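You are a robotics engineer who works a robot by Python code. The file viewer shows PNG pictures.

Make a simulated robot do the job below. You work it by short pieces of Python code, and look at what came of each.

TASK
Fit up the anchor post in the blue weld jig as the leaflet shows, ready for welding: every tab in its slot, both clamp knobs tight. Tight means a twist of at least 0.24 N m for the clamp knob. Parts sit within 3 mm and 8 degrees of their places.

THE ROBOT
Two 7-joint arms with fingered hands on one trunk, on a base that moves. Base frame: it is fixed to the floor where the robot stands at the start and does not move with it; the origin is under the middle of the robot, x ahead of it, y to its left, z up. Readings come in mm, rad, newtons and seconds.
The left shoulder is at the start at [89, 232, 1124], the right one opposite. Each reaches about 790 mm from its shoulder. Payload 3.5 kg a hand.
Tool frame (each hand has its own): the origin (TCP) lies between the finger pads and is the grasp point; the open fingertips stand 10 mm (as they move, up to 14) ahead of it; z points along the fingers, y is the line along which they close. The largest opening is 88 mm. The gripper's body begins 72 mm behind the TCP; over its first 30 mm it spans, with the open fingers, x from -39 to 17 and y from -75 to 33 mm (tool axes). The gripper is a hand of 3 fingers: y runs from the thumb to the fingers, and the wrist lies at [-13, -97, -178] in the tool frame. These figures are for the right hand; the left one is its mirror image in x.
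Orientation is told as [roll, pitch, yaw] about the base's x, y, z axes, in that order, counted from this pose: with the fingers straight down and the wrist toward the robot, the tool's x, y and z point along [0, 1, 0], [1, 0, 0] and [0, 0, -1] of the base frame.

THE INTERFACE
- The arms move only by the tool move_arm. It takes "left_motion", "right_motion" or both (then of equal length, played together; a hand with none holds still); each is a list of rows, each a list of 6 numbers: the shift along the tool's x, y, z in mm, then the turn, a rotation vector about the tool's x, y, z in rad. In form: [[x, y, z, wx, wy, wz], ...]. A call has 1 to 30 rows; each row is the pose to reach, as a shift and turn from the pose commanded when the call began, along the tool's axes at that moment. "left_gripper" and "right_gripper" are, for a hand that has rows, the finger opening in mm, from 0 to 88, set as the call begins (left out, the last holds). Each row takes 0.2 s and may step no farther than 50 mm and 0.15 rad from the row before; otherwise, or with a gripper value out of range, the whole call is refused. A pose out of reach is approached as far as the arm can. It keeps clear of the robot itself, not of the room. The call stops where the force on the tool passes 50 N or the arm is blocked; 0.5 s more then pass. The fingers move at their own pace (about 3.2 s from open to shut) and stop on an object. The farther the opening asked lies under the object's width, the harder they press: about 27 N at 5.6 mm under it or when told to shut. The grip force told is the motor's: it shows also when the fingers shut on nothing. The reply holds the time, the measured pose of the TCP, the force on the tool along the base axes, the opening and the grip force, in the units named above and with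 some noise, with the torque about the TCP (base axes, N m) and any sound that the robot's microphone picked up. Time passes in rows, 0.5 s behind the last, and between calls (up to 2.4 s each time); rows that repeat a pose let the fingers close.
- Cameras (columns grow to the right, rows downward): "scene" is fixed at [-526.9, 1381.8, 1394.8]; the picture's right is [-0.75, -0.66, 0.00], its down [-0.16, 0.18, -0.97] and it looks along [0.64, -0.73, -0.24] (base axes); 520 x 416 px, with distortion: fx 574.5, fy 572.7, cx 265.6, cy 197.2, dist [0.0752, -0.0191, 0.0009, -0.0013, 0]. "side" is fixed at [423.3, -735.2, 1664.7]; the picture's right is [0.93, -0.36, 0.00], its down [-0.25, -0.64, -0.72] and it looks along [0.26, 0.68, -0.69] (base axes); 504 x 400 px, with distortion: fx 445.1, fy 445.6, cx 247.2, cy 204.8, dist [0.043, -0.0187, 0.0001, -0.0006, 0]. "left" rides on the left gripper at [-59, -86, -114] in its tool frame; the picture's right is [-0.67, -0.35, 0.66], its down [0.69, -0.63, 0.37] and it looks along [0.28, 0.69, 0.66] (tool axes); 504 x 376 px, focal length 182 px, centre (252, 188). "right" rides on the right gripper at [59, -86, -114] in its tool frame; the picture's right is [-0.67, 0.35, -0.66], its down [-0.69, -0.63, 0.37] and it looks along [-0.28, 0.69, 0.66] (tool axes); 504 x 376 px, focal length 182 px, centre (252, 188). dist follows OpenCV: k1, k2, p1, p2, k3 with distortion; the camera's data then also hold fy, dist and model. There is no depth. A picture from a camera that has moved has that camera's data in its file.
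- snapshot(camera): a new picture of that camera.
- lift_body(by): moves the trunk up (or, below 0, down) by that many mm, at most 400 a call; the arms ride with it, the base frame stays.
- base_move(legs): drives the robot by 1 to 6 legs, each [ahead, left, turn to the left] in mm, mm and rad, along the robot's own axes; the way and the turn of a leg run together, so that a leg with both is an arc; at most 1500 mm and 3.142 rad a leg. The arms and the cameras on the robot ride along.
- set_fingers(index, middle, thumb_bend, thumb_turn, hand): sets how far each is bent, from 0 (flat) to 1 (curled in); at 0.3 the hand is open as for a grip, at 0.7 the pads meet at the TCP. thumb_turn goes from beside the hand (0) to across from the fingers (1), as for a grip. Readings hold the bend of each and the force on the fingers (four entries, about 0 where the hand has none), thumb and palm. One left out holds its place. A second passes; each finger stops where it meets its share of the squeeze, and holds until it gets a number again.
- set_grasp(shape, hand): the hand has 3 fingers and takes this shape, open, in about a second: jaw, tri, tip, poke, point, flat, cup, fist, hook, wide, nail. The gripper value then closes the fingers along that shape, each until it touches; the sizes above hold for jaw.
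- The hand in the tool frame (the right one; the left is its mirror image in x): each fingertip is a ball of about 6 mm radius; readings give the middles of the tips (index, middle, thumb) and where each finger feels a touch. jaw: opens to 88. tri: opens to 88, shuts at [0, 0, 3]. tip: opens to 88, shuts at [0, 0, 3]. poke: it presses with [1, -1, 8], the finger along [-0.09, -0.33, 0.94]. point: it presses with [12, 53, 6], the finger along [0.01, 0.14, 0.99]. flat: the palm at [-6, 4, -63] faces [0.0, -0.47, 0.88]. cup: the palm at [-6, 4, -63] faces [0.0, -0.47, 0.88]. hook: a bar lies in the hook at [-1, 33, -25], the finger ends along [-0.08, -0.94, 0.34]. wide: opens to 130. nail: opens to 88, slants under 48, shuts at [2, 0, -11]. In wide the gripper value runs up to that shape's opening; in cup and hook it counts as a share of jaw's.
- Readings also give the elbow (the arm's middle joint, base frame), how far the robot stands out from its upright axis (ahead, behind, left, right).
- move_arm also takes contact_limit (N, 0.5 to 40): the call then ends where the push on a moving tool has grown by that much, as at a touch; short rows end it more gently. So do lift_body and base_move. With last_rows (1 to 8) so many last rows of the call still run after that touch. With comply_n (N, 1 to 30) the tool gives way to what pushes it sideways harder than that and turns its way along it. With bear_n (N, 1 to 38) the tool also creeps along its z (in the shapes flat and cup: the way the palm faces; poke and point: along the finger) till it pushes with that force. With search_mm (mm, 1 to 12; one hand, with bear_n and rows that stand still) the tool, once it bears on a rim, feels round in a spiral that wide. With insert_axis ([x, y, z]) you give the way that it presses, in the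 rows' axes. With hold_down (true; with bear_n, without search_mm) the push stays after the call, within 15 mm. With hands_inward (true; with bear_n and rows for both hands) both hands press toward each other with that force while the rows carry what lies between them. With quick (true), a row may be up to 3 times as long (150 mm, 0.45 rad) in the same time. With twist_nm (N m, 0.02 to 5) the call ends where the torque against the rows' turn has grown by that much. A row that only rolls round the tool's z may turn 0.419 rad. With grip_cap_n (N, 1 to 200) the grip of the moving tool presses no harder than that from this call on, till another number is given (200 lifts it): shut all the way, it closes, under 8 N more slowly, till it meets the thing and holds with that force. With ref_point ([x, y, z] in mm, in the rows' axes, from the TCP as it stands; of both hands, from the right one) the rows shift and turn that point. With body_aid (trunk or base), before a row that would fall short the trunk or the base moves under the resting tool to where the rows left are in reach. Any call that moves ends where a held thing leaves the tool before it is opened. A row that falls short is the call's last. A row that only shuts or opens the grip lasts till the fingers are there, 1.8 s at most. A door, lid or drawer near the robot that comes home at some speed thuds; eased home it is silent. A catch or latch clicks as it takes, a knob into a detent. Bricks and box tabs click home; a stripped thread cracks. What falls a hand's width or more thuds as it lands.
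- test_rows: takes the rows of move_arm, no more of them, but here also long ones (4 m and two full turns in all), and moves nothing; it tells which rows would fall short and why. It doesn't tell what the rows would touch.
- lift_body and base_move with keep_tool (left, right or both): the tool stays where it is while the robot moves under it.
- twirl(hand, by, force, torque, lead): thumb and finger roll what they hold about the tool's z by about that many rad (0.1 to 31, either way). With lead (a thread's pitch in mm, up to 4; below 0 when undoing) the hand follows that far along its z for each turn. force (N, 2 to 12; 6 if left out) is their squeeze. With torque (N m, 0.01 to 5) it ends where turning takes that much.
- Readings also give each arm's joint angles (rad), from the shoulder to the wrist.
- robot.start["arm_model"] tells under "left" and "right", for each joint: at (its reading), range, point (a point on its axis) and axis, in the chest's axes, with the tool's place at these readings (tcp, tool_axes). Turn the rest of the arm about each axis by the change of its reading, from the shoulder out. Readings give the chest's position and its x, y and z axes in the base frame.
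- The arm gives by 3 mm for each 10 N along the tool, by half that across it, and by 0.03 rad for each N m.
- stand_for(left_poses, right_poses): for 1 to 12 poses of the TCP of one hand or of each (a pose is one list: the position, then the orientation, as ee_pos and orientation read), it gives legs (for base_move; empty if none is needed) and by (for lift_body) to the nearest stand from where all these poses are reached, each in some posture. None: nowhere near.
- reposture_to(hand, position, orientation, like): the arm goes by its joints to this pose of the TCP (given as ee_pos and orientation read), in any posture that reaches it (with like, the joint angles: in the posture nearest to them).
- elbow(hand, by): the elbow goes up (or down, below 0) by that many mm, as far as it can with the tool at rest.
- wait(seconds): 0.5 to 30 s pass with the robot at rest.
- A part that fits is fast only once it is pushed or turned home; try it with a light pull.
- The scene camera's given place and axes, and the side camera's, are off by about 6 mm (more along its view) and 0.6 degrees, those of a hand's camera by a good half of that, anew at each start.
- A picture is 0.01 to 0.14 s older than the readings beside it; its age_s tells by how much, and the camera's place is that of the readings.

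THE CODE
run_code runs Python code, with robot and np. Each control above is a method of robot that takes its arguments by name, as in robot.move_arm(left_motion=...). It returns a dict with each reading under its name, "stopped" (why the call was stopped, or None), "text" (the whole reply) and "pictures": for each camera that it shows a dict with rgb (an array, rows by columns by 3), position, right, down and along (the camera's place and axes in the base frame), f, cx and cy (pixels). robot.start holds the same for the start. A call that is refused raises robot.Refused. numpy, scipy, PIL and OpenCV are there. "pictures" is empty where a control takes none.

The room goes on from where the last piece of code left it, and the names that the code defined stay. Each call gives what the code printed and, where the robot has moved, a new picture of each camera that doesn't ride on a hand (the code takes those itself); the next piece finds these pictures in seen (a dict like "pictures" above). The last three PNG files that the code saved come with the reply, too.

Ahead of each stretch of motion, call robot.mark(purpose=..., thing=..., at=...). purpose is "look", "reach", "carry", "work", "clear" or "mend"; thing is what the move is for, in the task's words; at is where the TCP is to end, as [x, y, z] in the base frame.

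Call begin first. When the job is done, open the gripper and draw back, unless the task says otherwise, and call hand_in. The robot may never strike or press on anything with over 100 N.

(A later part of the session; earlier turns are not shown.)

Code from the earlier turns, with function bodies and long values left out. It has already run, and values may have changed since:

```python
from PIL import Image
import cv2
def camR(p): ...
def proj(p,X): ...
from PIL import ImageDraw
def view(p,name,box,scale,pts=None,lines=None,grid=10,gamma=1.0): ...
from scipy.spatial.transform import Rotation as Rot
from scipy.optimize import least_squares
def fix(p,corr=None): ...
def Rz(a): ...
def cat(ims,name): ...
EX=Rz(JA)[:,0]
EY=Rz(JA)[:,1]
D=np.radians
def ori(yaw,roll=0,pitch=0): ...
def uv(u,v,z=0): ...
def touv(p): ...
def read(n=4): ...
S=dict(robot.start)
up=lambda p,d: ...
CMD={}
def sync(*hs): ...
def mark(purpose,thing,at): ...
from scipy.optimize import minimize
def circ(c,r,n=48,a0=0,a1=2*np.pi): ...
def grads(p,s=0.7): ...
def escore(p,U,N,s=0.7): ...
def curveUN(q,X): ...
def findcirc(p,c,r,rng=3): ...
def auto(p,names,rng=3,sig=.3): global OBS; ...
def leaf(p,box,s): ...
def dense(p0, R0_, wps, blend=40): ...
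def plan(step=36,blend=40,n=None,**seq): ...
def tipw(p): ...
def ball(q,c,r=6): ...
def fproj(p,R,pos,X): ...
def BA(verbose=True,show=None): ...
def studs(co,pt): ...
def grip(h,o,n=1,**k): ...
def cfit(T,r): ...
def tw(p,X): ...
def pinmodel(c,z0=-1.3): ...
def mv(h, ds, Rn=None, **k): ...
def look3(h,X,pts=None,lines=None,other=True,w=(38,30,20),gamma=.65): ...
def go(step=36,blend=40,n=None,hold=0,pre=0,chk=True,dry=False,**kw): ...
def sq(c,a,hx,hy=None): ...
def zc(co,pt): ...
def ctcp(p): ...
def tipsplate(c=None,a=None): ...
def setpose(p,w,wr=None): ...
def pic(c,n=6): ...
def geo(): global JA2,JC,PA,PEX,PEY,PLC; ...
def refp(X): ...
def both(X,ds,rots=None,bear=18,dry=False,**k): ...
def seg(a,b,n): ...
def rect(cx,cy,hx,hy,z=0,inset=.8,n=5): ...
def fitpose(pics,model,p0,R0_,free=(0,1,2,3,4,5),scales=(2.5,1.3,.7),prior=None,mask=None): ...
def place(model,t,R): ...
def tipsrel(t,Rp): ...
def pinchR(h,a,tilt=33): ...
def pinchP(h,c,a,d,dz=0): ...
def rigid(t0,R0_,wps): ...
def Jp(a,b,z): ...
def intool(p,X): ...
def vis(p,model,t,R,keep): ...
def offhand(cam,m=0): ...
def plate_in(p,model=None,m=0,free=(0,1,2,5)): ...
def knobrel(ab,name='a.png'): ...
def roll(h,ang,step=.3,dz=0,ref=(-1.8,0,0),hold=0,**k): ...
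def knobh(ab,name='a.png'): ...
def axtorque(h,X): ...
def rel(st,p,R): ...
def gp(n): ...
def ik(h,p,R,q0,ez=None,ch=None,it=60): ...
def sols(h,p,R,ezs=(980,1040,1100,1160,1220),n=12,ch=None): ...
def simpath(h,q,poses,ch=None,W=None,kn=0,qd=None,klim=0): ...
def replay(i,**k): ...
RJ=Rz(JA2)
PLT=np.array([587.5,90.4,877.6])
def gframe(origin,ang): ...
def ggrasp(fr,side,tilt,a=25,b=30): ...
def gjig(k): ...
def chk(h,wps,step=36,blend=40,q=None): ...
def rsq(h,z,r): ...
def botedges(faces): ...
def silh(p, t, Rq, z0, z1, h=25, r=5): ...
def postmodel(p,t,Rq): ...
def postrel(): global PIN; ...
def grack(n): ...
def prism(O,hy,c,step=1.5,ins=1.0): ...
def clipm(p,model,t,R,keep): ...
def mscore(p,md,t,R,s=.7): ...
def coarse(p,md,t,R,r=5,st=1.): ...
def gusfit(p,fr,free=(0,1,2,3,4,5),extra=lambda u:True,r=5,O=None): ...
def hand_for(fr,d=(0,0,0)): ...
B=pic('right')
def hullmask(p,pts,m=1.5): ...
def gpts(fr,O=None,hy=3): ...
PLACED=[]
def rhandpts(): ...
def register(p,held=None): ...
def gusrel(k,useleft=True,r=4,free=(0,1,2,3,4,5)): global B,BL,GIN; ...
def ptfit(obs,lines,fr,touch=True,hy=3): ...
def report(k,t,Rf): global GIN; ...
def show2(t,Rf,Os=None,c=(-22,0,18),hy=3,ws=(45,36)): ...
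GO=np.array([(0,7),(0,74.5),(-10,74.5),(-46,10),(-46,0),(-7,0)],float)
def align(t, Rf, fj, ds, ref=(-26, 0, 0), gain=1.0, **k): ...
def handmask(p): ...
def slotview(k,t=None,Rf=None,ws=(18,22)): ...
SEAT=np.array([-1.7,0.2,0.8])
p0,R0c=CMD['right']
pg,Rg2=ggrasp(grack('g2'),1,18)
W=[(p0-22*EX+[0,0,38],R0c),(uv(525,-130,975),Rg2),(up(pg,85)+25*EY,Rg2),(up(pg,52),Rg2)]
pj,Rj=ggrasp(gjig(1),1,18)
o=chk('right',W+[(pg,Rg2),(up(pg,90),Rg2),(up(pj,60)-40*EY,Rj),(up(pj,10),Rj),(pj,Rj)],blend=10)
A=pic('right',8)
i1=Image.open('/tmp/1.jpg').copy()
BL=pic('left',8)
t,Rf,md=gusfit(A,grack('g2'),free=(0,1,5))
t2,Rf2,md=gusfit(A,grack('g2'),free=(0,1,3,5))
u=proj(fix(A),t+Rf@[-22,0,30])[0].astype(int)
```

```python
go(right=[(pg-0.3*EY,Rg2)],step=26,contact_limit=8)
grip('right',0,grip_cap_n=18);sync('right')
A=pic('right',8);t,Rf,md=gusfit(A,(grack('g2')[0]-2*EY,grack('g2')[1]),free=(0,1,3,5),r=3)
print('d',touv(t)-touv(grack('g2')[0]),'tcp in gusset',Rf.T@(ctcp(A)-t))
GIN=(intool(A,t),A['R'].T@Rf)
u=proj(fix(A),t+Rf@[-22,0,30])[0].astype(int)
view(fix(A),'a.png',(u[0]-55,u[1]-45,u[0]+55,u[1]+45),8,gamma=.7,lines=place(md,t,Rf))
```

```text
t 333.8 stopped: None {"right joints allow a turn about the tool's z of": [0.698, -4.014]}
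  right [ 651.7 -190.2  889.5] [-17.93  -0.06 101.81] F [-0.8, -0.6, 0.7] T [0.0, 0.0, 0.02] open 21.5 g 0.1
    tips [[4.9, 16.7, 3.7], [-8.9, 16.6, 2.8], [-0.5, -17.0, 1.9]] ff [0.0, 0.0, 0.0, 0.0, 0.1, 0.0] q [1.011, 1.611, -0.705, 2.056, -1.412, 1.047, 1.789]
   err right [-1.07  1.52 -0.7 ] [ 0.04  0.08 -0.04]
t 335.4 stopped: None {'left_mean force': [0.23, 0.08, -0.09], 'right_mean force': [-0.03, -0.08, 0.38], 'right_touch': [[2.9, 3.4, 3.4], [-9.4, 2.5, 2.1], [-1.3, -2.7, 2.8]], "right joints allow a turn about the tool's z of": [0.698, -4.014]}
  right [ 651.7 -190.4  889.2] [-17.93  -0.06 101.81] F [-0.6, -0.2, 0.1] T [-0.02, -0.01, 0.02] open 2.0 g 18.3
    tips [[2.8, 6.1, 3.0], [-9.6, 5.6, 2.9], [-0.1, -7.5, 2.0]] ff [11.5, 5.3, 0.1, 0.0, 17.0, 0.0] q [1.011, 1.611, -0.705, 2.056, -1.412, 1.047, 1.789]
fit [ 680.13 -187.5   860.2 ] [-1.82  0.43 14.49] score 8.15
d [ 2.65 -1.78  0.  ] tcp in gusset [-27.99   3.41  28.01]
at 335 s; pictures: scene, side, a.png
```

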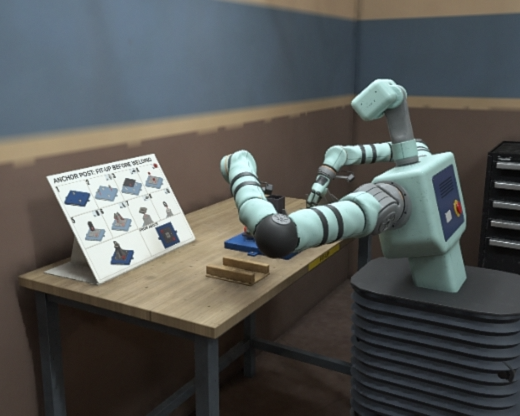

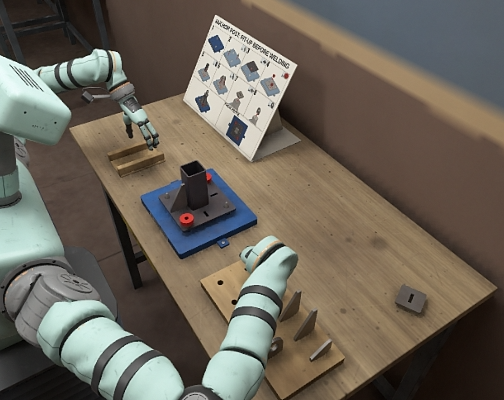

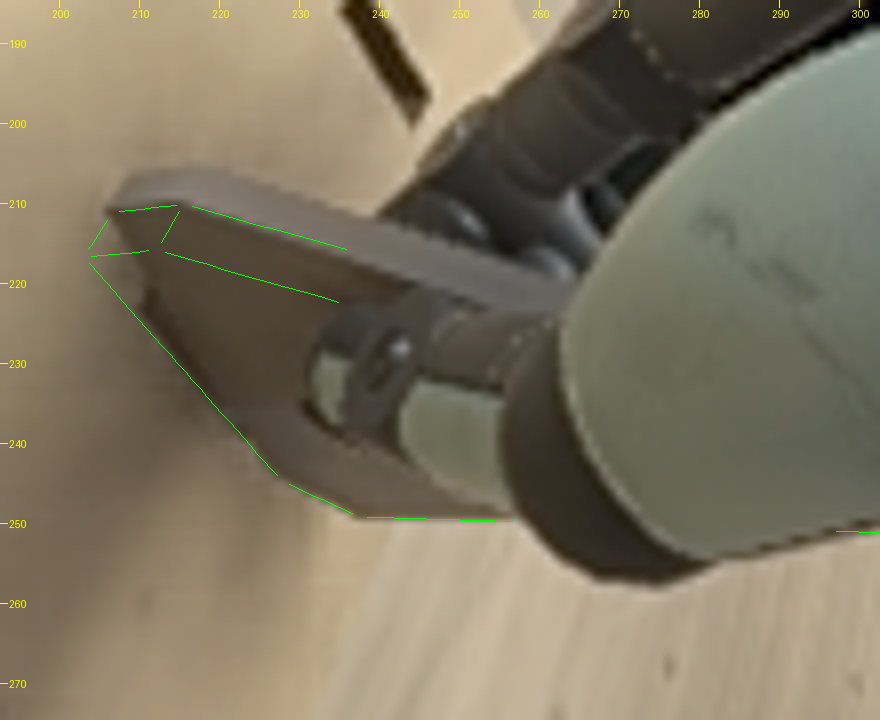

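```python
mark('carry','gusset',pj)
p0,R0c=CMD['right']
go(right=[(up(p0,20),R0c),(up(p0,62)+60*EY,Rz(D(15))@R0c)],step=24,blend=12)
def infit(ps,side=1,y0=2.0,init=None,O=None,hy=3,skip=(-37,-13),show=True,extra=None,ctr=(-22,0,25)):
    # pose of the pinched flat part; the TCP's distance from its mid plane is held at y0 (image scale)
    O=GO if O is None else O;p=ps[0];tc=ctcp(p);o0,R0=init if init else (tc+p['R']@GIN[0],p['R']@GIN[1])
    g0=R0.T@(tc-o0);g0[1]=y0*side
    def ps_(x):
        R=R0@cv2.Rodrigues(np.array(x[2:])*.02)[0];return tc-R@(g0+[x[0],0,x[1]]),R
    def mk(q,o,Rg):
        hm=handmask(q) if q['cam']=='right' else hullmask(q,rhandpts(),0);m2=[]
        for c in prism(O,hy,Rg.T@(fix(q)['position']-o)):
            if abs(c[:,2]).max()<.01 and np.ptp(c[:,0])>10: m2+=[c[c[:,0]<skip[0]],c[c[:,0]>skip[1]]]
            else: m2.append(c)
        if O is GO:
            s=np.sign((Rg.T@(fix(q)['position']-o))[1]);m2.append(seg([-32,s*3,-5.5],[-17,s*3,-5.5],8))
        if extra: m2=[c[[extra(q,Rg@x+o) for x in c]] for c in m2 if len(c)]
        return clipm(q,[c for c in m2 if len(c)>1],o,Rg,hm)
    def run(x,mds,scales):
        dat=[(q,camR(fix(q)),fix(q)['position'],np.concatenate(m),np.concatenate([np.gradient(c,axis=0) for c in m])) for q,m in zip(ps,mds) if len(m)]
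        def f(x,s):
            t,R=ps_(x);tot=0
            for q,Rc,pos,X,T in dat:
                Xw=X@R.T+t;U=fproj(q,Rc,pos,Xw);V=fproj(q,Rc,pos,Xw+.01*T@R.T)-U;V/=np.linalg.norm(V,axis=1)[:,None]+1e-12
                tot+=escore(q,U,np.c_[-V[:,1],V[:,0]],s)
            return -tot
        for s in scales: x=minimize(f,x,args=(s,),method='Nelder-Mead',options=dict(xatol=.03,fatol=1e-3,maxiter=600,initial_simplex=x+np.r_[np.zeros((1,5)),np.eye(5)*s*.8])).x
        return f(x,scales[-1]),x
    mds=[mk(q,*ps_(np.zeros(5))) for q in ps];rg=np.random.default_rng(0)
    res=sorted([run(x0,mds,(1.5,.8)) for x0 in [np.zeros(5)]+list(rg.normal(0,[2,2,3,3,3],(8,5)))],key=lambda r:r[0])
    print([round(-r[0],2) for r in res]);x=res[0][1];mds=[mk(q,*ps_(x)) for q in ps];sc,x=run(x,mds,(.8,.7));t,R=ps_(x)
    print('score',round(-sc,2),'tcp in part',R.T@(tc-t),'turn from init',np.degrees(x[2:]*.02),'touch y',[round(float((R.T@(tc+p['R']@xx-t))[1]),1) for xx in S.get('right_touch',[]) if xx],'tips y',[round(float((R.T@(tc+p['R']@xx-t))[1]),1) for xx in S['right_fingertips']])
    if show:
        ims=[]
        for q,m in zip(ps,mds):
            w=50 if q['cam']=='right' else 30;u=proj(fix(q),t+R@np.array(ctr,float))[0].astype(int)
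            view(fix(q),'/tmp/1.jpg',(u[0]-w,u[1]-w,u[0]+w,u[1]+w),(320 if len(ps)>2 else 430)/w,gamma=.7,lines=place(m,t,R)+q.get('md',[]));ims.append(Image.open('/tmp/1.jpg').copy())
        cat(ims,'a.png')
    return t,R
A=pic('right',8)
fr0=grack('g2');GIN=(Rg2.T@(fr0[0]-pg),Rg2.T@fr0[1])
t,Rf=infit([A])
```

```text
t 337.2 stopped: None {'right_touch': [[2.7, 2.6, 2.7], [-10.0, 1.9, 3.3], [-0.7, -3.2, 1.9]], "right joints allow a turn about the tool's z of": [0.873, -5.236]}
  right [ 638.7 -129.6  951.9] [-17.93  -0.17 116.6 ] F [0.6, -0.3, -1.4] T [0.02, -0.01, -0.01] open 1.8 g 18.3
    tips [[2.8, 6.1, 3.0], [-9.6, 5.6, 2.9], [-0.1, -7.5, 2.0]] ff [11.3, 5.5, 0.0, 0.1, 16.6, 0.0] q [1.286, 1.429, -0.719, 1.984, -1.445, 1.37, 1.656]
   err right [-0.63  2.09  0.7 ] [ 0.1   0.05 -0.22]
[np.float64(11.01), np.float64(11.01), np.float64(11.01), np.float64(11.01), np.float64(11.01), np.float64(11.01), np.float64(11.0), np.float64(11.0), np.float64(10.93)]
score 11.37 tcp in part [-25.47   2.    27.65] turn from init [-0.45 -3.18 -5.62] touch y [4.4, 4.9, -1.1] tips y [7.9, 8.6, -5.4]
at 337 s; pictures: scene, side, a.png
```

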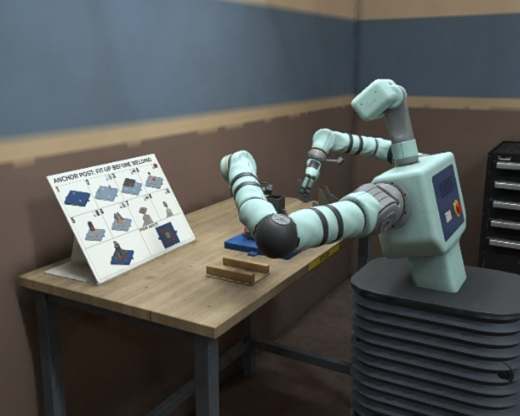

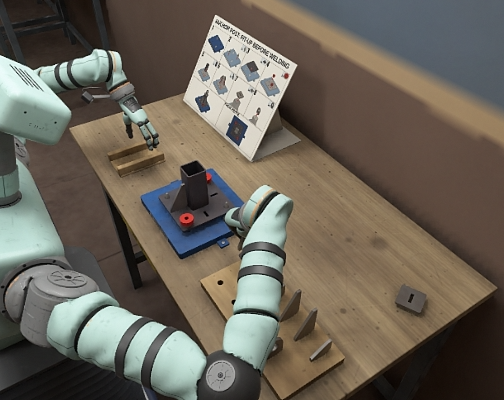

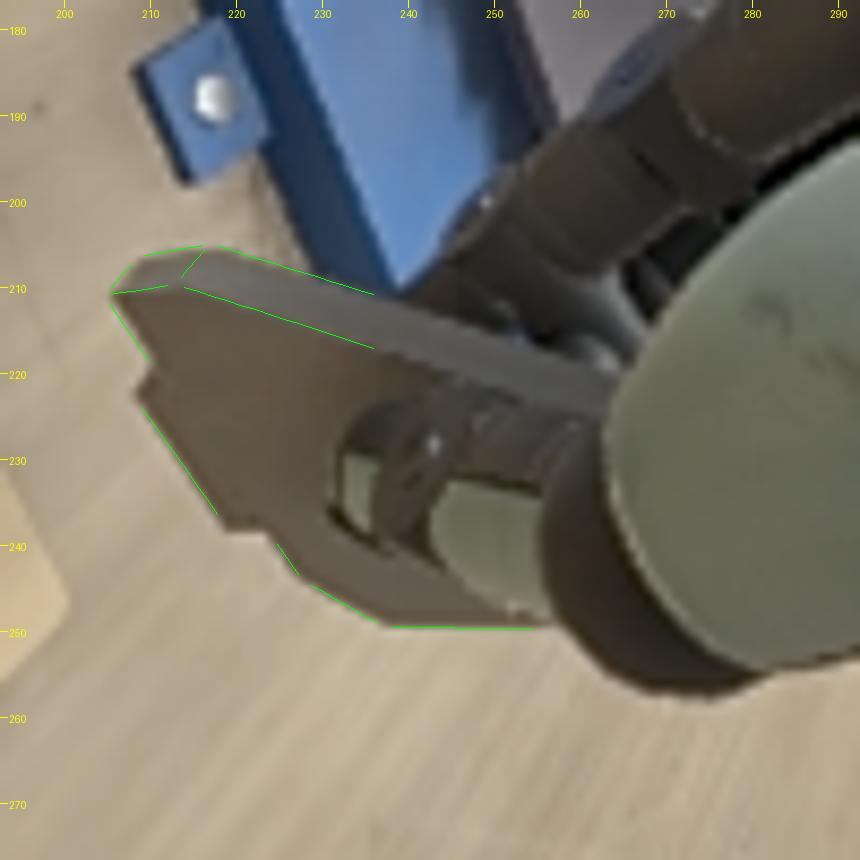

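```python
GIN=(intool(A,t),A['R'].T@Rf)
def onface(p,u,t,Rf,y):
    f=lambda x:proj(fix(p),t+Rf@[x[0],y,x[1]])[0]-np.array(u)
    return least_squares(f,[-20,0]).x
for u in [(205,210.8),(210.5,219.3),(208.2,222.3),(218.8,238.3),(223.5,238.3),(227.3,243.7),(237,249.3),(213,209.7)]: print(u,onface(A,u,t,Rf,-3))
fj=gjig(1);fjs=(fj[0]+fj[1]@SEAT,fj[1])
pj,Rj=hand_for(fjs,(-0.3,0,10));pa,_=hand_for(fjs,(-22,0,36))
p0,R0c=CMD['right']
pm=(p0+pa)/2+[0,0,8];Rm=Rz(D(-25))@Rj
W=[(pm,Rm),(pa,Rj),(pj,Rj)]
print(touv(p0),touv(pm),touv(pa),touv(pj),np.degrees(Rot.from_matrix(Rj@ori(0).T).as_euler('xyz')))
chk('right',W,step=24,blend=20);go(right=W,step=24,blend=20,dry=True)
```

```text
(205, 210.8) [-46.1    0.58]
(210.5, 219.3) [-36.85   0.07]
(208.2, 222.3) [-33.97  -5.08]
(218.8, 238.3) [-14.58  -6.1 ]
(223.5, 238.3) [-14.37  -0.32]
(227.3, 243.7) [-7.51 -0.31]
(237, 249.3) [-0.25  6.7 ]
(213, 209.7) [-45.88   9.98]
[ 598.25 -258.52  951.9 ] [ 594.85 -182.69  954.97] [ 591.44 -106.86  942.05] [591.41 -85.16 916.05] [ -14.85   -0.6  -162.39]
right 21 rows; elbow z min 1063.0 end [ 523. -343. 1082.] q [ 1.82  0.63 -1.27  1.3  -1.63  2.23  0.16] err 0.0
21 rows every row is in reach
right fingertips at the last pose, as now bent (base frame): [[591.0, 33.0, 912.0], [588.0, 45.0, 915.0], [603.0, 39.0, 913.0]]
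at 337 s; pictures: scene, side
```

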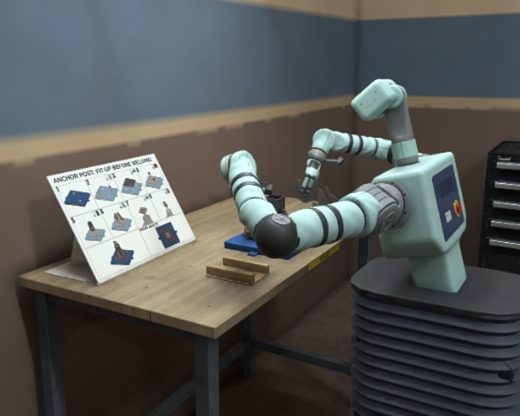

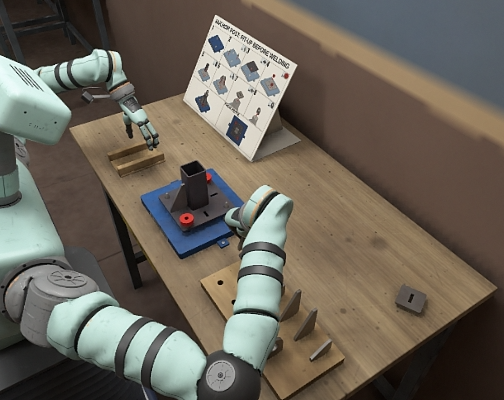

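```python
TAB=np.array([[-14.3,0],[-14.3,-6],[-34.3,-6],[-34.3,0]])
go(right=W,step=30,blend=20)
def fop(p,X):
    c=RJ.T@(fix(p)['position']-PLT);x=RJ.T@(X-PLT);P=x+np.linspace(.005,1,300)[:,None]*(c-x);return not((np.abs(P[:,:2]).max(1)<25.5)&(P[:,2]<111)).any()
def look(k,side=1,left=False,refit=True):
    global B,BL,GIN
    B=pic('right',8);fr=(ctcp(B)+B['R']@GIN[0],B['R']@GIN[1]);held=np.r_[gpts(fr),gpts(fr,TAB)];register(B,held)
    if left: BL=pic('left',8);register(BL,held)
    fj=gjig(k)
    def rep(t,Rf,s):
        off=fj[1].T@(t+Rf@[-24.3,0,-6]-fj[0])+[26,0,0];rv=np.degrees(Rot.from_matrix(fj[1].T@Rf).as_rotvec());print(s,'tab tip rel. slot (to post, side, up)',off,'turn',rv)
    t,Rf=ctcp(B)+B['R']@GIN[0],B['R']@GIN[1];rep(t,Rf,'as held before:')
    if refit:
        t,Rf=infit([B,BL] if left else [B],side,extra=fop,ctr=(-22,0,18));rep(t,Rf,'refit:')
    slot=[np.array([[-36.15,-3.15,0],[-15.85,-3.15,0],[-15.85,3.15,0],[-36.15,3.15,0],[-36.15,-3.15,0]])@fj[1].T+fj[0]];ims=[]
    for p,w in ([(BL,16)] if left else [])+[(B,20)]:
        u=proj(fix(p),fj[0]+fj[1]@[-26,0,3])[0].astype(int);box=(u[0]-w,u[1]-w,u[0]+w,u[1]+w)
        q=dict(fix(p));x=q['rgb'].astype(float);lo,hi=np.percentile(x[box[1]:box[3],box[0]:box[2]],[.3,90]);q['rgb']=np.clip((x-lo)/(hi-lo)*225,0,255).astype(np.uint8)
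        cc=Rf.T@(q['position']-t)
        for L in (None,slot+place(prism(TAB,3,cc,ins=0)+prism(GO,3,cc),t,Rf)):
            view(q,'/tmp/1.jpg',box,(240 if left else 400)/w,lines=L);ims.append(Image.open('/tmp/1.jpg').copy())
    cat(ims,'b.png');return t,Rf
t,Rf=look(1)
```

```text
t 341.5 stopped: None {'right_touch': [[3.0, 2.6, 3.0], [-10.7, 2.3, 2.3], [-0.9, -2.8, 2.2]], "right joints allow a turn about the tool's z of": [2.094, -4.014]}
  right [596.9  37.3 916.2] [ -14.9    -0.63 -162.38] F [-0.4, -0.7, -1.4] T [0.03, 0.03, 0.0] open 1.6 g 17.8
    tips [[2.8, 6.1, 3.0], [-9.6, 5.6, 2.9], [-1.6, -7.5, 1.7]] ff [11.0, 6.1, 0.1, 0.1, 17.0, 0.0] q [1.824, 0.634, -1.278, 1.295, -1.623, 2.227, 0.155]
   err right [ 0.64 -1.32  0.15] [0.04 0.04 0.01]
reg right [ 0.02  1.17 -0.77]
as held before: tab tip rel. slot (to post, side, up) [-2.52  0.12  5.09] turn [ 0.03 -0.04  0.01]
[np.float64(7.59), np.float64(7.59), np.float64(7.59), np.float64(7.59), np.float64(7.59), np.float64(7.59), np.float64(7.59), np.float64(7.59), np.float64(5.4)]
score 7.94 tcp in part [-26.83   2.    26.  ] turn from init [-3.62  4.9   3.52] touch y [4.8, 4.6, -0.6] tips y [8.3, 7.9, -5.3]
refit: tab tip rel. slot (to post, side, up) [-3.71 -1.83  6.81] turn [-3.59  4.86  3.53]
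at 342 s; pictures: scene, side, a.png, b.png
```

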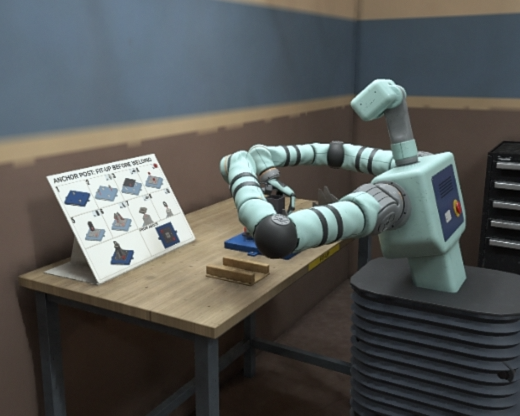

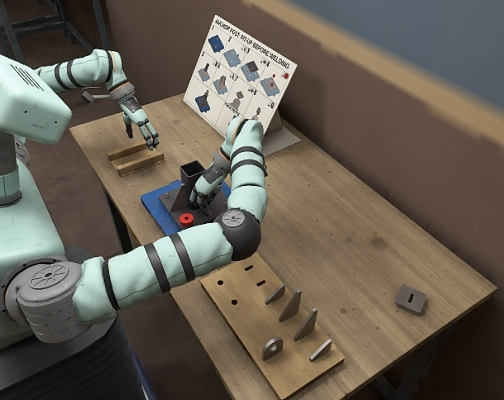

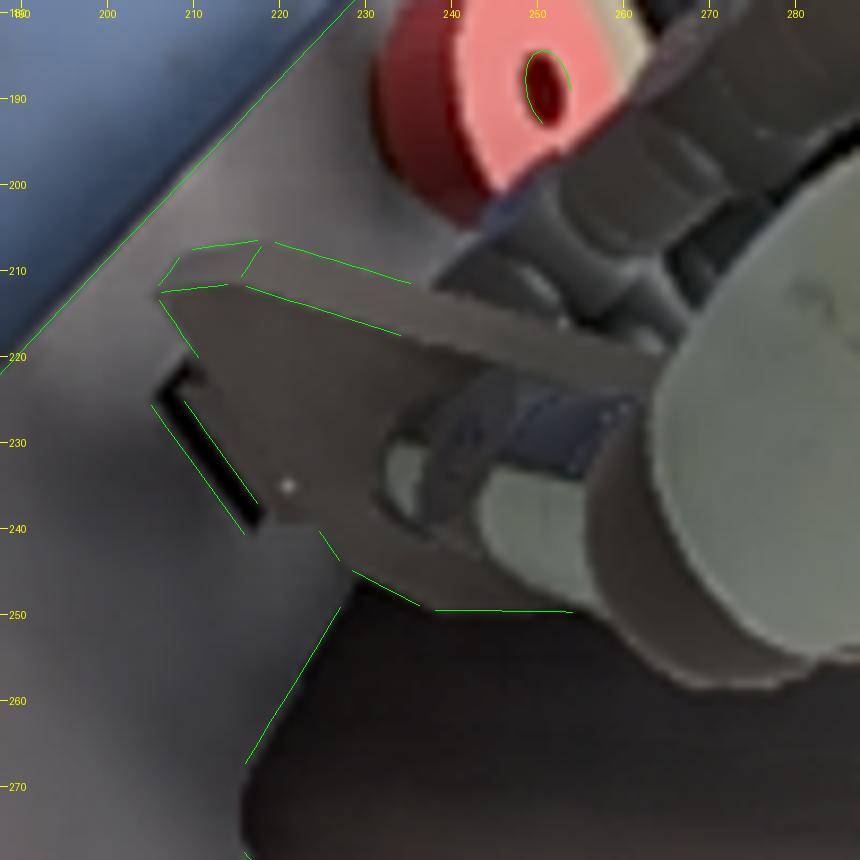

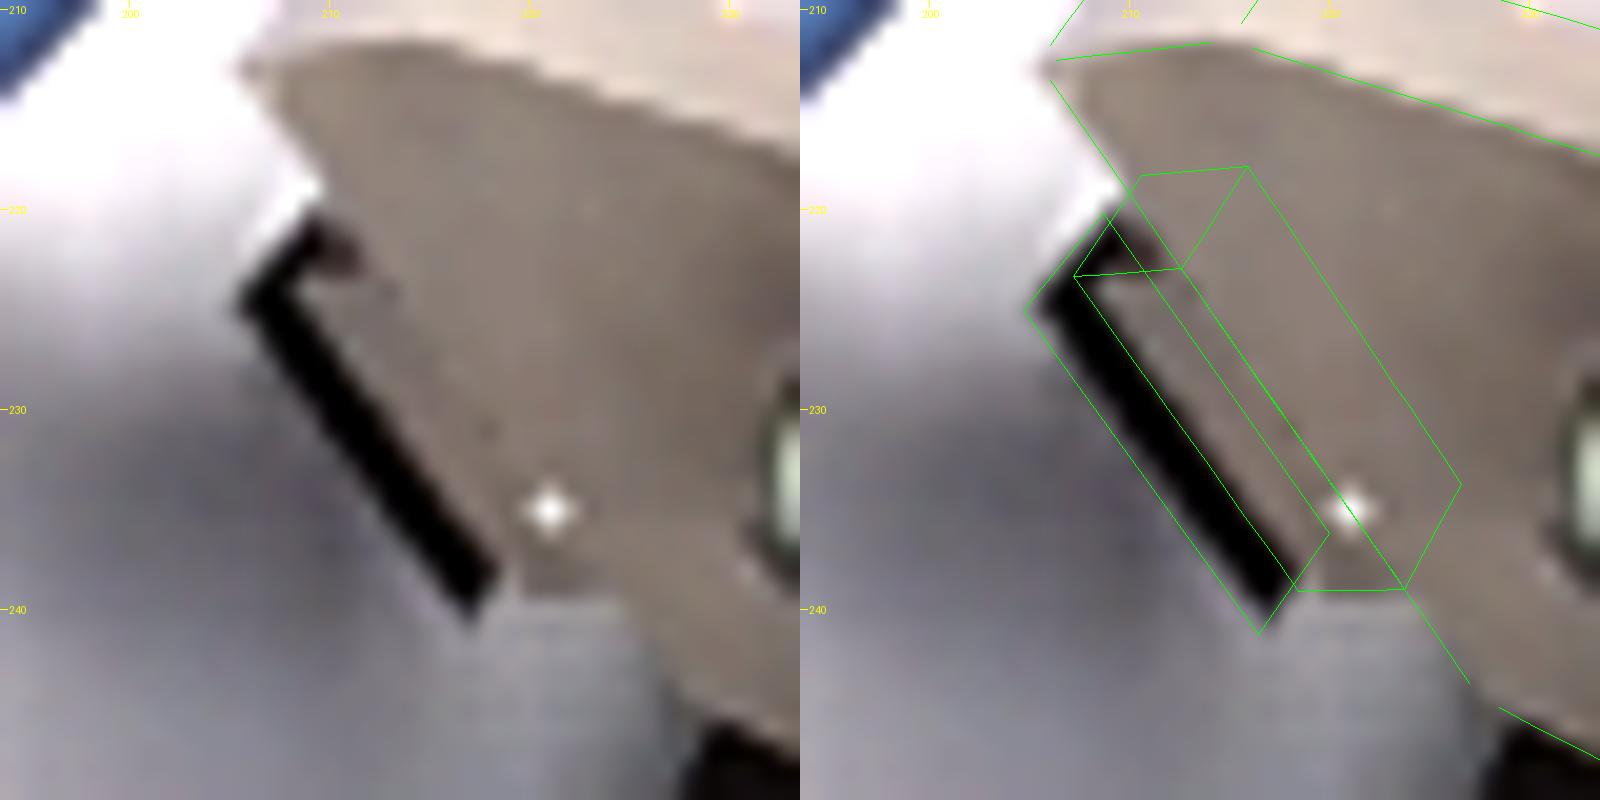

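```python
t0,Rf0=ctcp(B)+B['R']@GIN[0],B['R']@GIN[1]
def cornerfit(p,obs,fr,side=1,y0=2.0,sr=2.5,st=1.5):
    o,Rg=fr;tc=ctcp(p);g0=Rg.T@(tc-o);g0[1]=y0*side
    def ps(x): R=Rg@cv2.Rodrigues(D(x[2:]))[0];return tc-R@(g0+[x[0],0,x[1]]),R
    def res(x):
        t,R=ps(x);return np.r_[np.concatenate([(proj(fix(q),t+R@np.array(X,float))[0]-u)/.4 for q,X,u in obs]),x[:2]/st,x[2:]/sr]
    s=least_squares(res,np.zeros(5));print('res',s.fun[:-5].round(1),'x',s.x.round(1));return ps(s.x)
def rep(k,t,Rf):
    fj=gjig(k);off=fj[1].T@(t+Rf@[-24.3,0,-6]-fj[0])+[26,0,0];rv=np.degrees(Rot.from_matrix(fj[1].T@Rf).as_rotvec());print('tab tip rel. slot (to post, side, up)',off,'turn',rv)
D=np.radians
t,Rf=cornerfit(B,[(B,(-46,-3,0),(205.3,212.8)),(B,(-34.3,-3,-6),(208.,223.7)),(B,(-14.3,-3,-6),(219.2,239.5)),(B,(-14.3,-3,0),(224.4,239.6)),(B,(-7,-3,0),(227.8,244.3)),(B,(0,-3,7),(237.3,249.4))],(t0,Rf0));rep(1,t,Rf)
ims=[]
for p,(tt,RR) in ((A,(ctcp(A)+A['R']@GIN[0],A['R']@GIN[1])),(B,(t,Rf))):
    view(fix(p),'/tmp/1.jpg',(195,190,365,290),5.5,gamma=.55,pts=np.array([[0,-3,z] for z in (7,30,50,60,74.5)]+[[-46,-3,0],[-46,-3,10]])@RR.T+tt);ims.append(Image.open('/tmp/1.jpg').copy())
cat(ims,'a.png')
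```

```text
res [-0.3  0.2 -0.9 -0.6  0.1 -0.7 -0.6 -1.   0.7  0.9  0.8  1.3] x [-1.8  0.  -0.4  2.2  2.3]
tab tip rel. slot (to post, side, up) [-1.88 -0.01  4.98] turn [-0.34  2.15  2.32]
at 342 s; pictures: a.png
```

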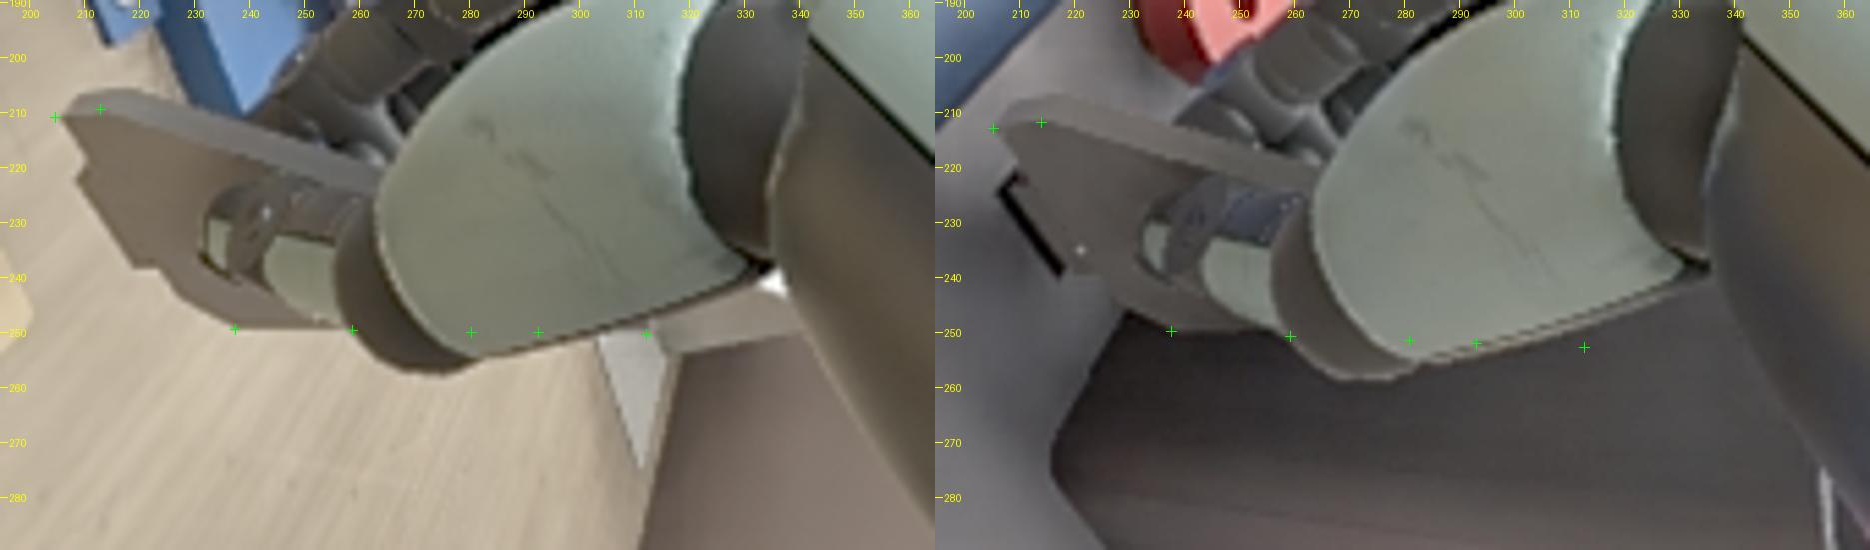

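```python
from scipy.ndimage import map_coordinates,gaussian_filter
def edgepts(p,a,b,w=1.6,step=1.5):
    a,b=np.array(a,float),np.array(b,float);L=np.linalg.norm(b-a);d=(b-a)/L;n=np.array([-d[1],d[0]]);out=[]
    if 'lin' not in p: p['lin']=gaussian_filter(p['rgb'].astype(float),(.5,.5,0))
    s=np.arange(-w-.5,w+.51,.1)
    for l in np.linspace(0,L,max(2,int(L/step)+1)):
        pr=0
        for e in(-.7,0,.7):
            P=a+(l+e)*d+s[:,None]*n;pr=pr+np.stack([map_coordinates(p['lin'][...,c],[P[:,1],P[:,0]],order=3) for c in range(3)],1)/3
        g=np.linalg.norm(pr[10:]-pr[:-10],axis=1);i=g.argmax()
        if 0<i<len(g)-1 and g[i]>4: out.append(np.r_[a+l*d+s[5+i]*n,g[i]])
    return np.array(out).reshape(-1,3)
def linefit(p,segs,fr,side=1,y0=2.0,sr=6,st=4,it=2,name=None,box=(195,195,275,260)):
    o,Rg=fr;tc=ctcp(p);g0=Rg.T@(tc-o);g0[1]=y0*side;q=fix(p)
    def ps(x): R=Rg@cv2.Rodrigues(D(x[2:]))[0];return tc-R@(g0+[x[0],0,x[1]]),R
    x=np.zeros(5)
    for _ in range(it):
        t,R=ps(x);E=[edgepts(p,*proj(q,np.array(sg,float)@R.T+t)) for sg in segs]
        def rs(x):
            t,R=ps(x);r=[]
            for sg,e in zip(segs,E):
                a,c=proj(q,np.array(sg,float)@R.T+t);d=(c-a)/np.linalg.norm(c-a);w=e[:,:2]-a;r.append(d[0]*w[:,1]-d[1]*w[:,0])
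            return r
        x=least_squares(lambda x:np.r_[np.concatenate(rs(x))/.4,x[:2]/st,x[2:]/sr],x,loss='soft_l1').x
    print('x',x.round(1),'res',[(len(r),round(float(r.mean()),2)) if len(r) else None for r in rs(x)]);t,R=ps(x)
    if name:
        sc=11;view(q,name,box,sc,gamma=.6,lines=[np.array(sg,float)@R.T+t for sg in segs]);im=Image.open(name);dr=ImageDraw.Draw(im)
        for e in np.concatenate(E): X,Y=(e[0]-box[0]+.5)*sc,(e[1]-box[1]+.5)*sc;dr.ellipse([X-2,Y-2,X+1,Y+1],fill=(255,0,0))
        im.save(name)
    return t,R
hp=lambda s,y:(-46+36*s,y,10+64.5*s)
SEG1=[((0,-3,9),(0,-3,25)),((-6,-3,1),(-1,-3,6)),((-45,-3,0),(-39,-3,0)),((-13,-3,0),(-8.5,-3,0)),((-33,-3,-6),(-17,-3,-6)),((-14.3,-3,-5),(-14.3,-3,-1.5)),((-46,-3,2),(-46,-3,9)),((-46,3,2),(-46,3,9)),((-46,-2,0),(-46,2,0)),(hp(.04,-3),hp(.33,-3)),(hp(.04,3),hp(.25,3)),(hp(.33,3),hp(.55,3))]
tA,RA_=linefit(A,SEG1,(ctcp(A)+A['R']@GIN[0],A['R']@GIN[1]),name='/tmp/1.jpg');i1=Image.open('/tmp/1.jpg').copy()
rep(1,ctcp(B)+B['R']@intool(A,tA),B['R']@A['R'].T@RA_)
tB,RB=linefit(B,SEG1,(t,Rf),name='/tmp/1.jpg');cat([i1,Image.open('/tmp/1.jpg').copy()],'a.png');rep(1,tB,RB)
```

```text
x [-0.5 -1.  -1.3  2.1  1. ] res [(11, -0.08), (6, 0.11), (5, -0.12), (3, 0.55), (11, -0.14), (2, -0.01), (5, -0.12), (5, 0.07), (3, -0.08), (18, 0.03), (10, 0.06), (14, -0.18)]
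tab tip rel. slot (to post, side, up) [-3.16 -0.6   6.12] turn [-1.26  2.07  1.06]
x [ 1.2 -1.2 -1.8 -0.5  0.3] res [(10, -0.24), (6, 0.09), (5, -0.14), (3, 0.53), (11, -0.1), (2, 0.1), (5, -0.09), (5, 0.01), (3, 0.02), (18, -0.02), (12, 0.25), (12, -0.16)]
tab tip rel. slot (to post, side, up) [-2.64 -1.06  6.27] turn [-2.15  1.58  2.61]
at 342 s; pictures: a.png
```

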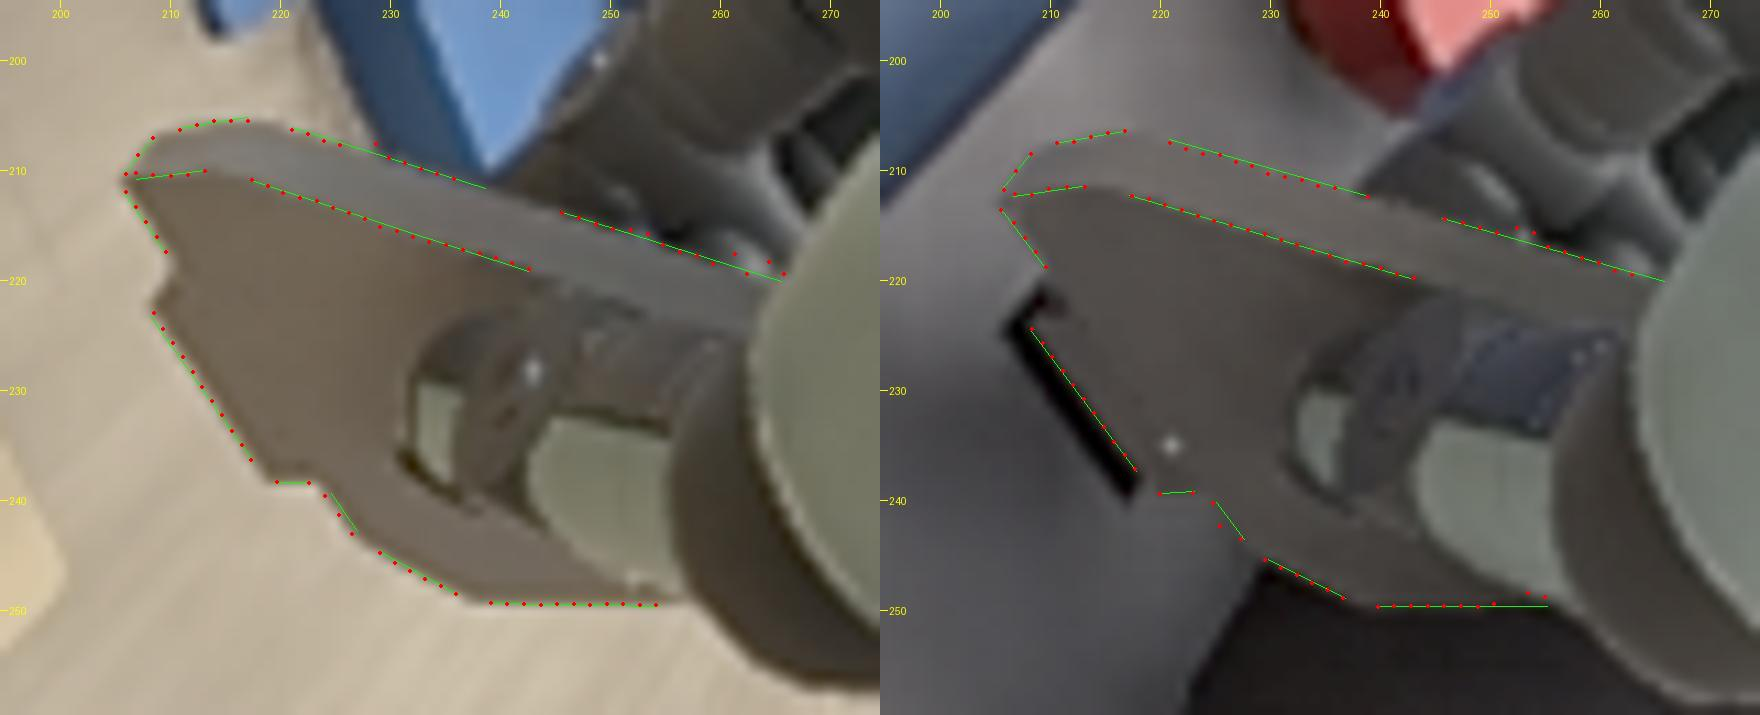

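```python
GIN=(intool(B,tB),B['R'].T@RB)
TIP=(-24.3,0,-6)
align(tB,RB,gjig(1),[(-1.8,0.2,6+h) for h in (4,2,0.5,-1,-2.5,-4)],ref=TIP,gain=.85,contact_limit=3)
def look2(k,segs=None,side=1,left=False,y0=2.0,box=(195,195,275,260)):
    global B,BL,GIN
    B=pic('right',8);fr=(ctcp(B)+B['R']@GIN[0],B['R']@GIN[1]);held=np.r_[gpts(fr),gpts(fr,TAB)];register(B,held)
    if left: BL=pic('left',8);register(BL,held)
    fr=(ctcp(B)+B['R']@GIN[0],B['R']@GIN[1]);rep(k,*fr);fj=gjig(k)
    t,Rf=linefit(B,segs or SEG1,fr,side,y0=y0,name='/tmp/2.jpg',sr=3,st=2,it=3,box=box);rep(k,t,Rf);ims=[Image.open('/tmp/2.jpg').copy().resize((640,520))]
    slot=[np.array([[-36.15,-3.15,0],[-15.85,-3.15,0],[-15.85,3.15,0],[-36.15,3.15,0],[-36.15,-3.15,0]])@fj[1].T+fj[0]]
    for p,w,nm in [(B,18,'a.png')]+([(BL,16,'b.png')] if left else []):
        u=proj(fix(p),fj[0]+fj[1]@[-26,0,2])[0].astype(int);bx=(u[0]-w,u[1]-w,u[0]+w,u[1]+w)
        q=dict(fix(p));x=q['rgb'].astype(float);lo,hi=np.percentile(x[bx[1]:bx[3],bx[0]:bx[2]],[.3,90]);q['rgb']=np.clip((x-lo)/(hi-lo)*225,0,255).astype(np.uint8)
        cc=Rf.T@(q['position']-t);L=slot+place(prism(TAB,3,cc,ins=0)+prism(GO,3,cc),t,Rf)
        if p is BL:
            u=proj(fix(p),t+Rf@[-22,0,30])[0].astype(int);view(fix(p),'/tmp/1.jpg',(u[0]-40,u[1]-40,u[0]+40,u[1]+40),6.5,gamma=.6,lines=L);ims=[Image.open('/tmp/1.jpg').copy()]
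        for LL in (None,L):
            view(q,'/tmp/1.jpg',bx,260/w,lines=LL);ims.append(Image.open('/tmp/1.jpg').copy())
        cat(ims,nm)
    return t,Rf
t,Rf=look2(1)
```

```text
t 343.1 stopped: stopped in row 6 (right hand): the force on the tool changed by as much as was asked; the commanded pose now lies on the row's line, as far along as the tool got {'right_touch': [[3.4, 2.9, 2.6], [-9.8, 2.1, 2.0], [-1.3, -2.9, 1.9]], "right joints allow a turn about the tool's z of": [2.094, -4.014], 'stopped in row 6 (right hand)': "the force on the tool changed by as much as was asked; the commanded pose now lies on the row's line, as far along as the tool got"}
  right [596.   38.6 910.5] [ -16.04   -2.23 -164.27] F [0.8, -0.6, -1.0] T [0.04, 0.04, 0.0] open 1.7 g 17.9
    tips [[2.8, 6.1, 3.0], [-9.6, 5.6, 2.9], [-1.6, -7.5, 1.7]] ff [11.0, 6.3, 0.0, 0.1, 17.4, 0.0] q [1.794, 0.632, -1.258, 1.288, -1.6, 2.208, 0.183]
reg right [ 0.31  0.82 -0.49]
tab tip rel. slot (to post, side, up) [-0.19  0.93  0.64] turn [-0.45  0.57  0.7 ]
x [ 0.  -0.1  0.1 -1.7  0. ] res [(8, -0.07), (6, 0.09), (4, -0.2), (2, 0.4), (11, 0.11), (2, -0.21), (5, -0.17), (5, 0.03), (3, 0.02), (18, 0.04), (11, 0.14), (10, -0.28)]
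tab tip rel. slot (to post, side, up) [0.75 1.02 0.77] turn [-0.31 -1.13  0.73]
at 343 s; pictures: scene, side, a.png
```

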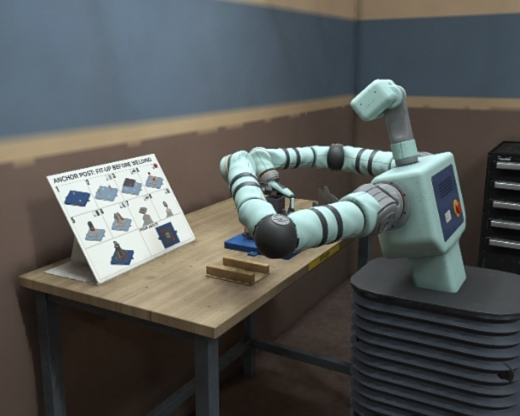

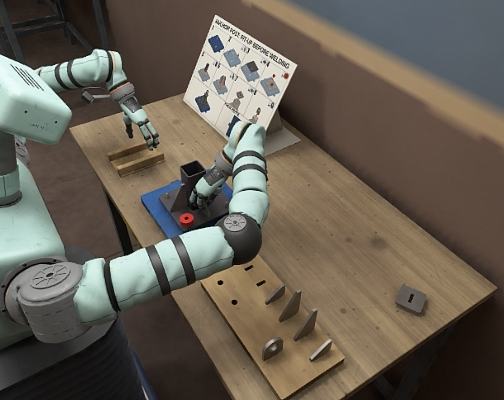

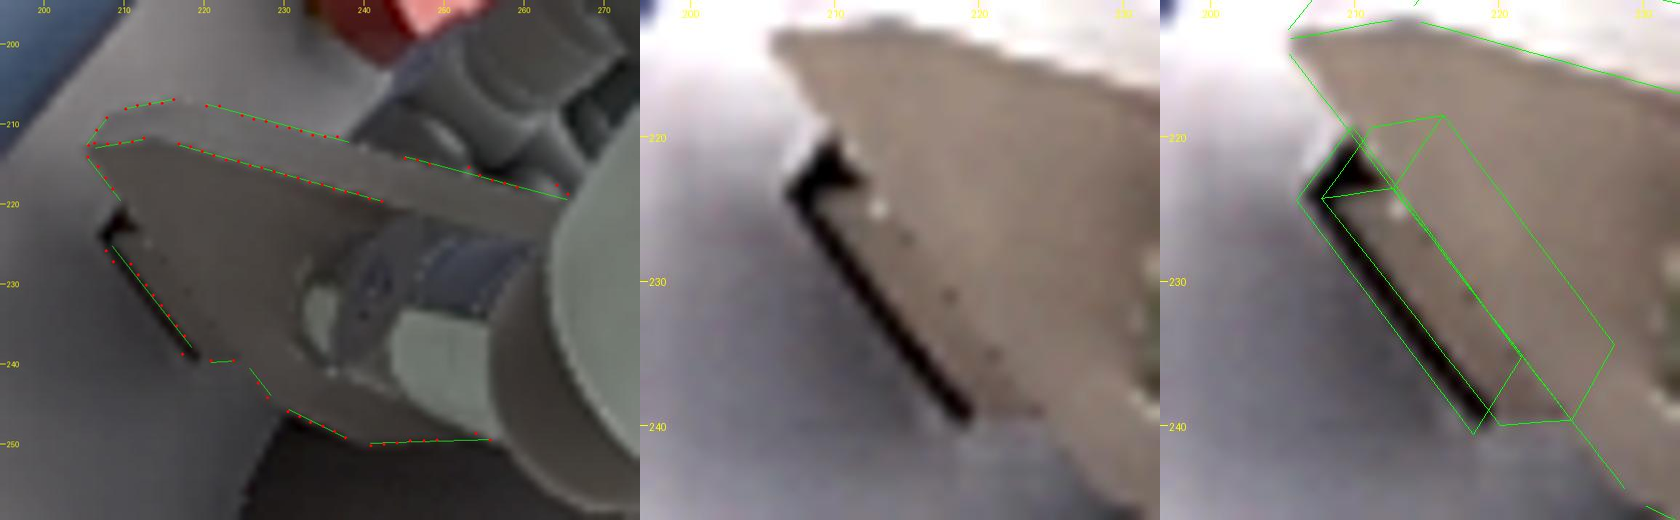

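```python
GIN=(intool(B,t),B['R'].T@Rf)
d=gjig(1)[1]@[-1.0,-1.2,0]
mv('right',[d+[0,0,.3]]+[d+[0,0,-z] for z in (0.5,2,3.5,5,6.5,8)],contact_limit=6)
t,Rf=look2(1)
```

```text
t 345.4 stopped: stopped in row 7 (right hand): the force on the tool changed by as much as was asked; the commanded pose now lies on the row's line, as far along as the tool got {'right_touch': [[3.2, 3.6, 3.0], [-10.2, 1.5, 2.3], [-0.9, -2.7, 1.7]], "right joints allow a turn about the tool's z of": [2.094, -4.014], 'stopped in row 7 (right hand)': "the force on the tool changed by as much as was asked; the commanded pose now lies on the row's line, as far along as the tool got"}
  right [597.4  37.3 905. ] [ -16.04   -2.23 -164.27] F [-1.0, -0.1, 1.0] T [0.01, 0.03, -0.03] open 1.7 g 18.1
    tips [[2.8, 6.1, 3.0], [-9.6, 5.6, 2.9], [-1.6, -7.5, 1.7]] ff [10.9, 6.5, 0.0, 0.1, 17.5, 0.0] q [1.785, 0.63, -1.265, 1.281, -1.604, 2.203, 0.175]
reg right [ 0.77  0.79 -0.21]
tab tip rel. slot (to post, side, up) [-0.43 -0.1  -4.8 ] turn [-0.31 -1.13  0.73]
x [-0.3 -0.   0.4  0.2  0.4] res [(9, -0.09), (5, -0.04), (5, -0.15), (3, 0.16), None, (1, 0.01), (5, -0.17), (5, 0.02), (3, 0.02), (18, 0.01), (13, 0.1), (11, -0.25)]
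tab tip rel. slot (to post, side, up) [-0.2   0.15 -4.81] turn [ 0.09 -0.91  1.18]
at 345 s; pictures: scene, side, a.png
```

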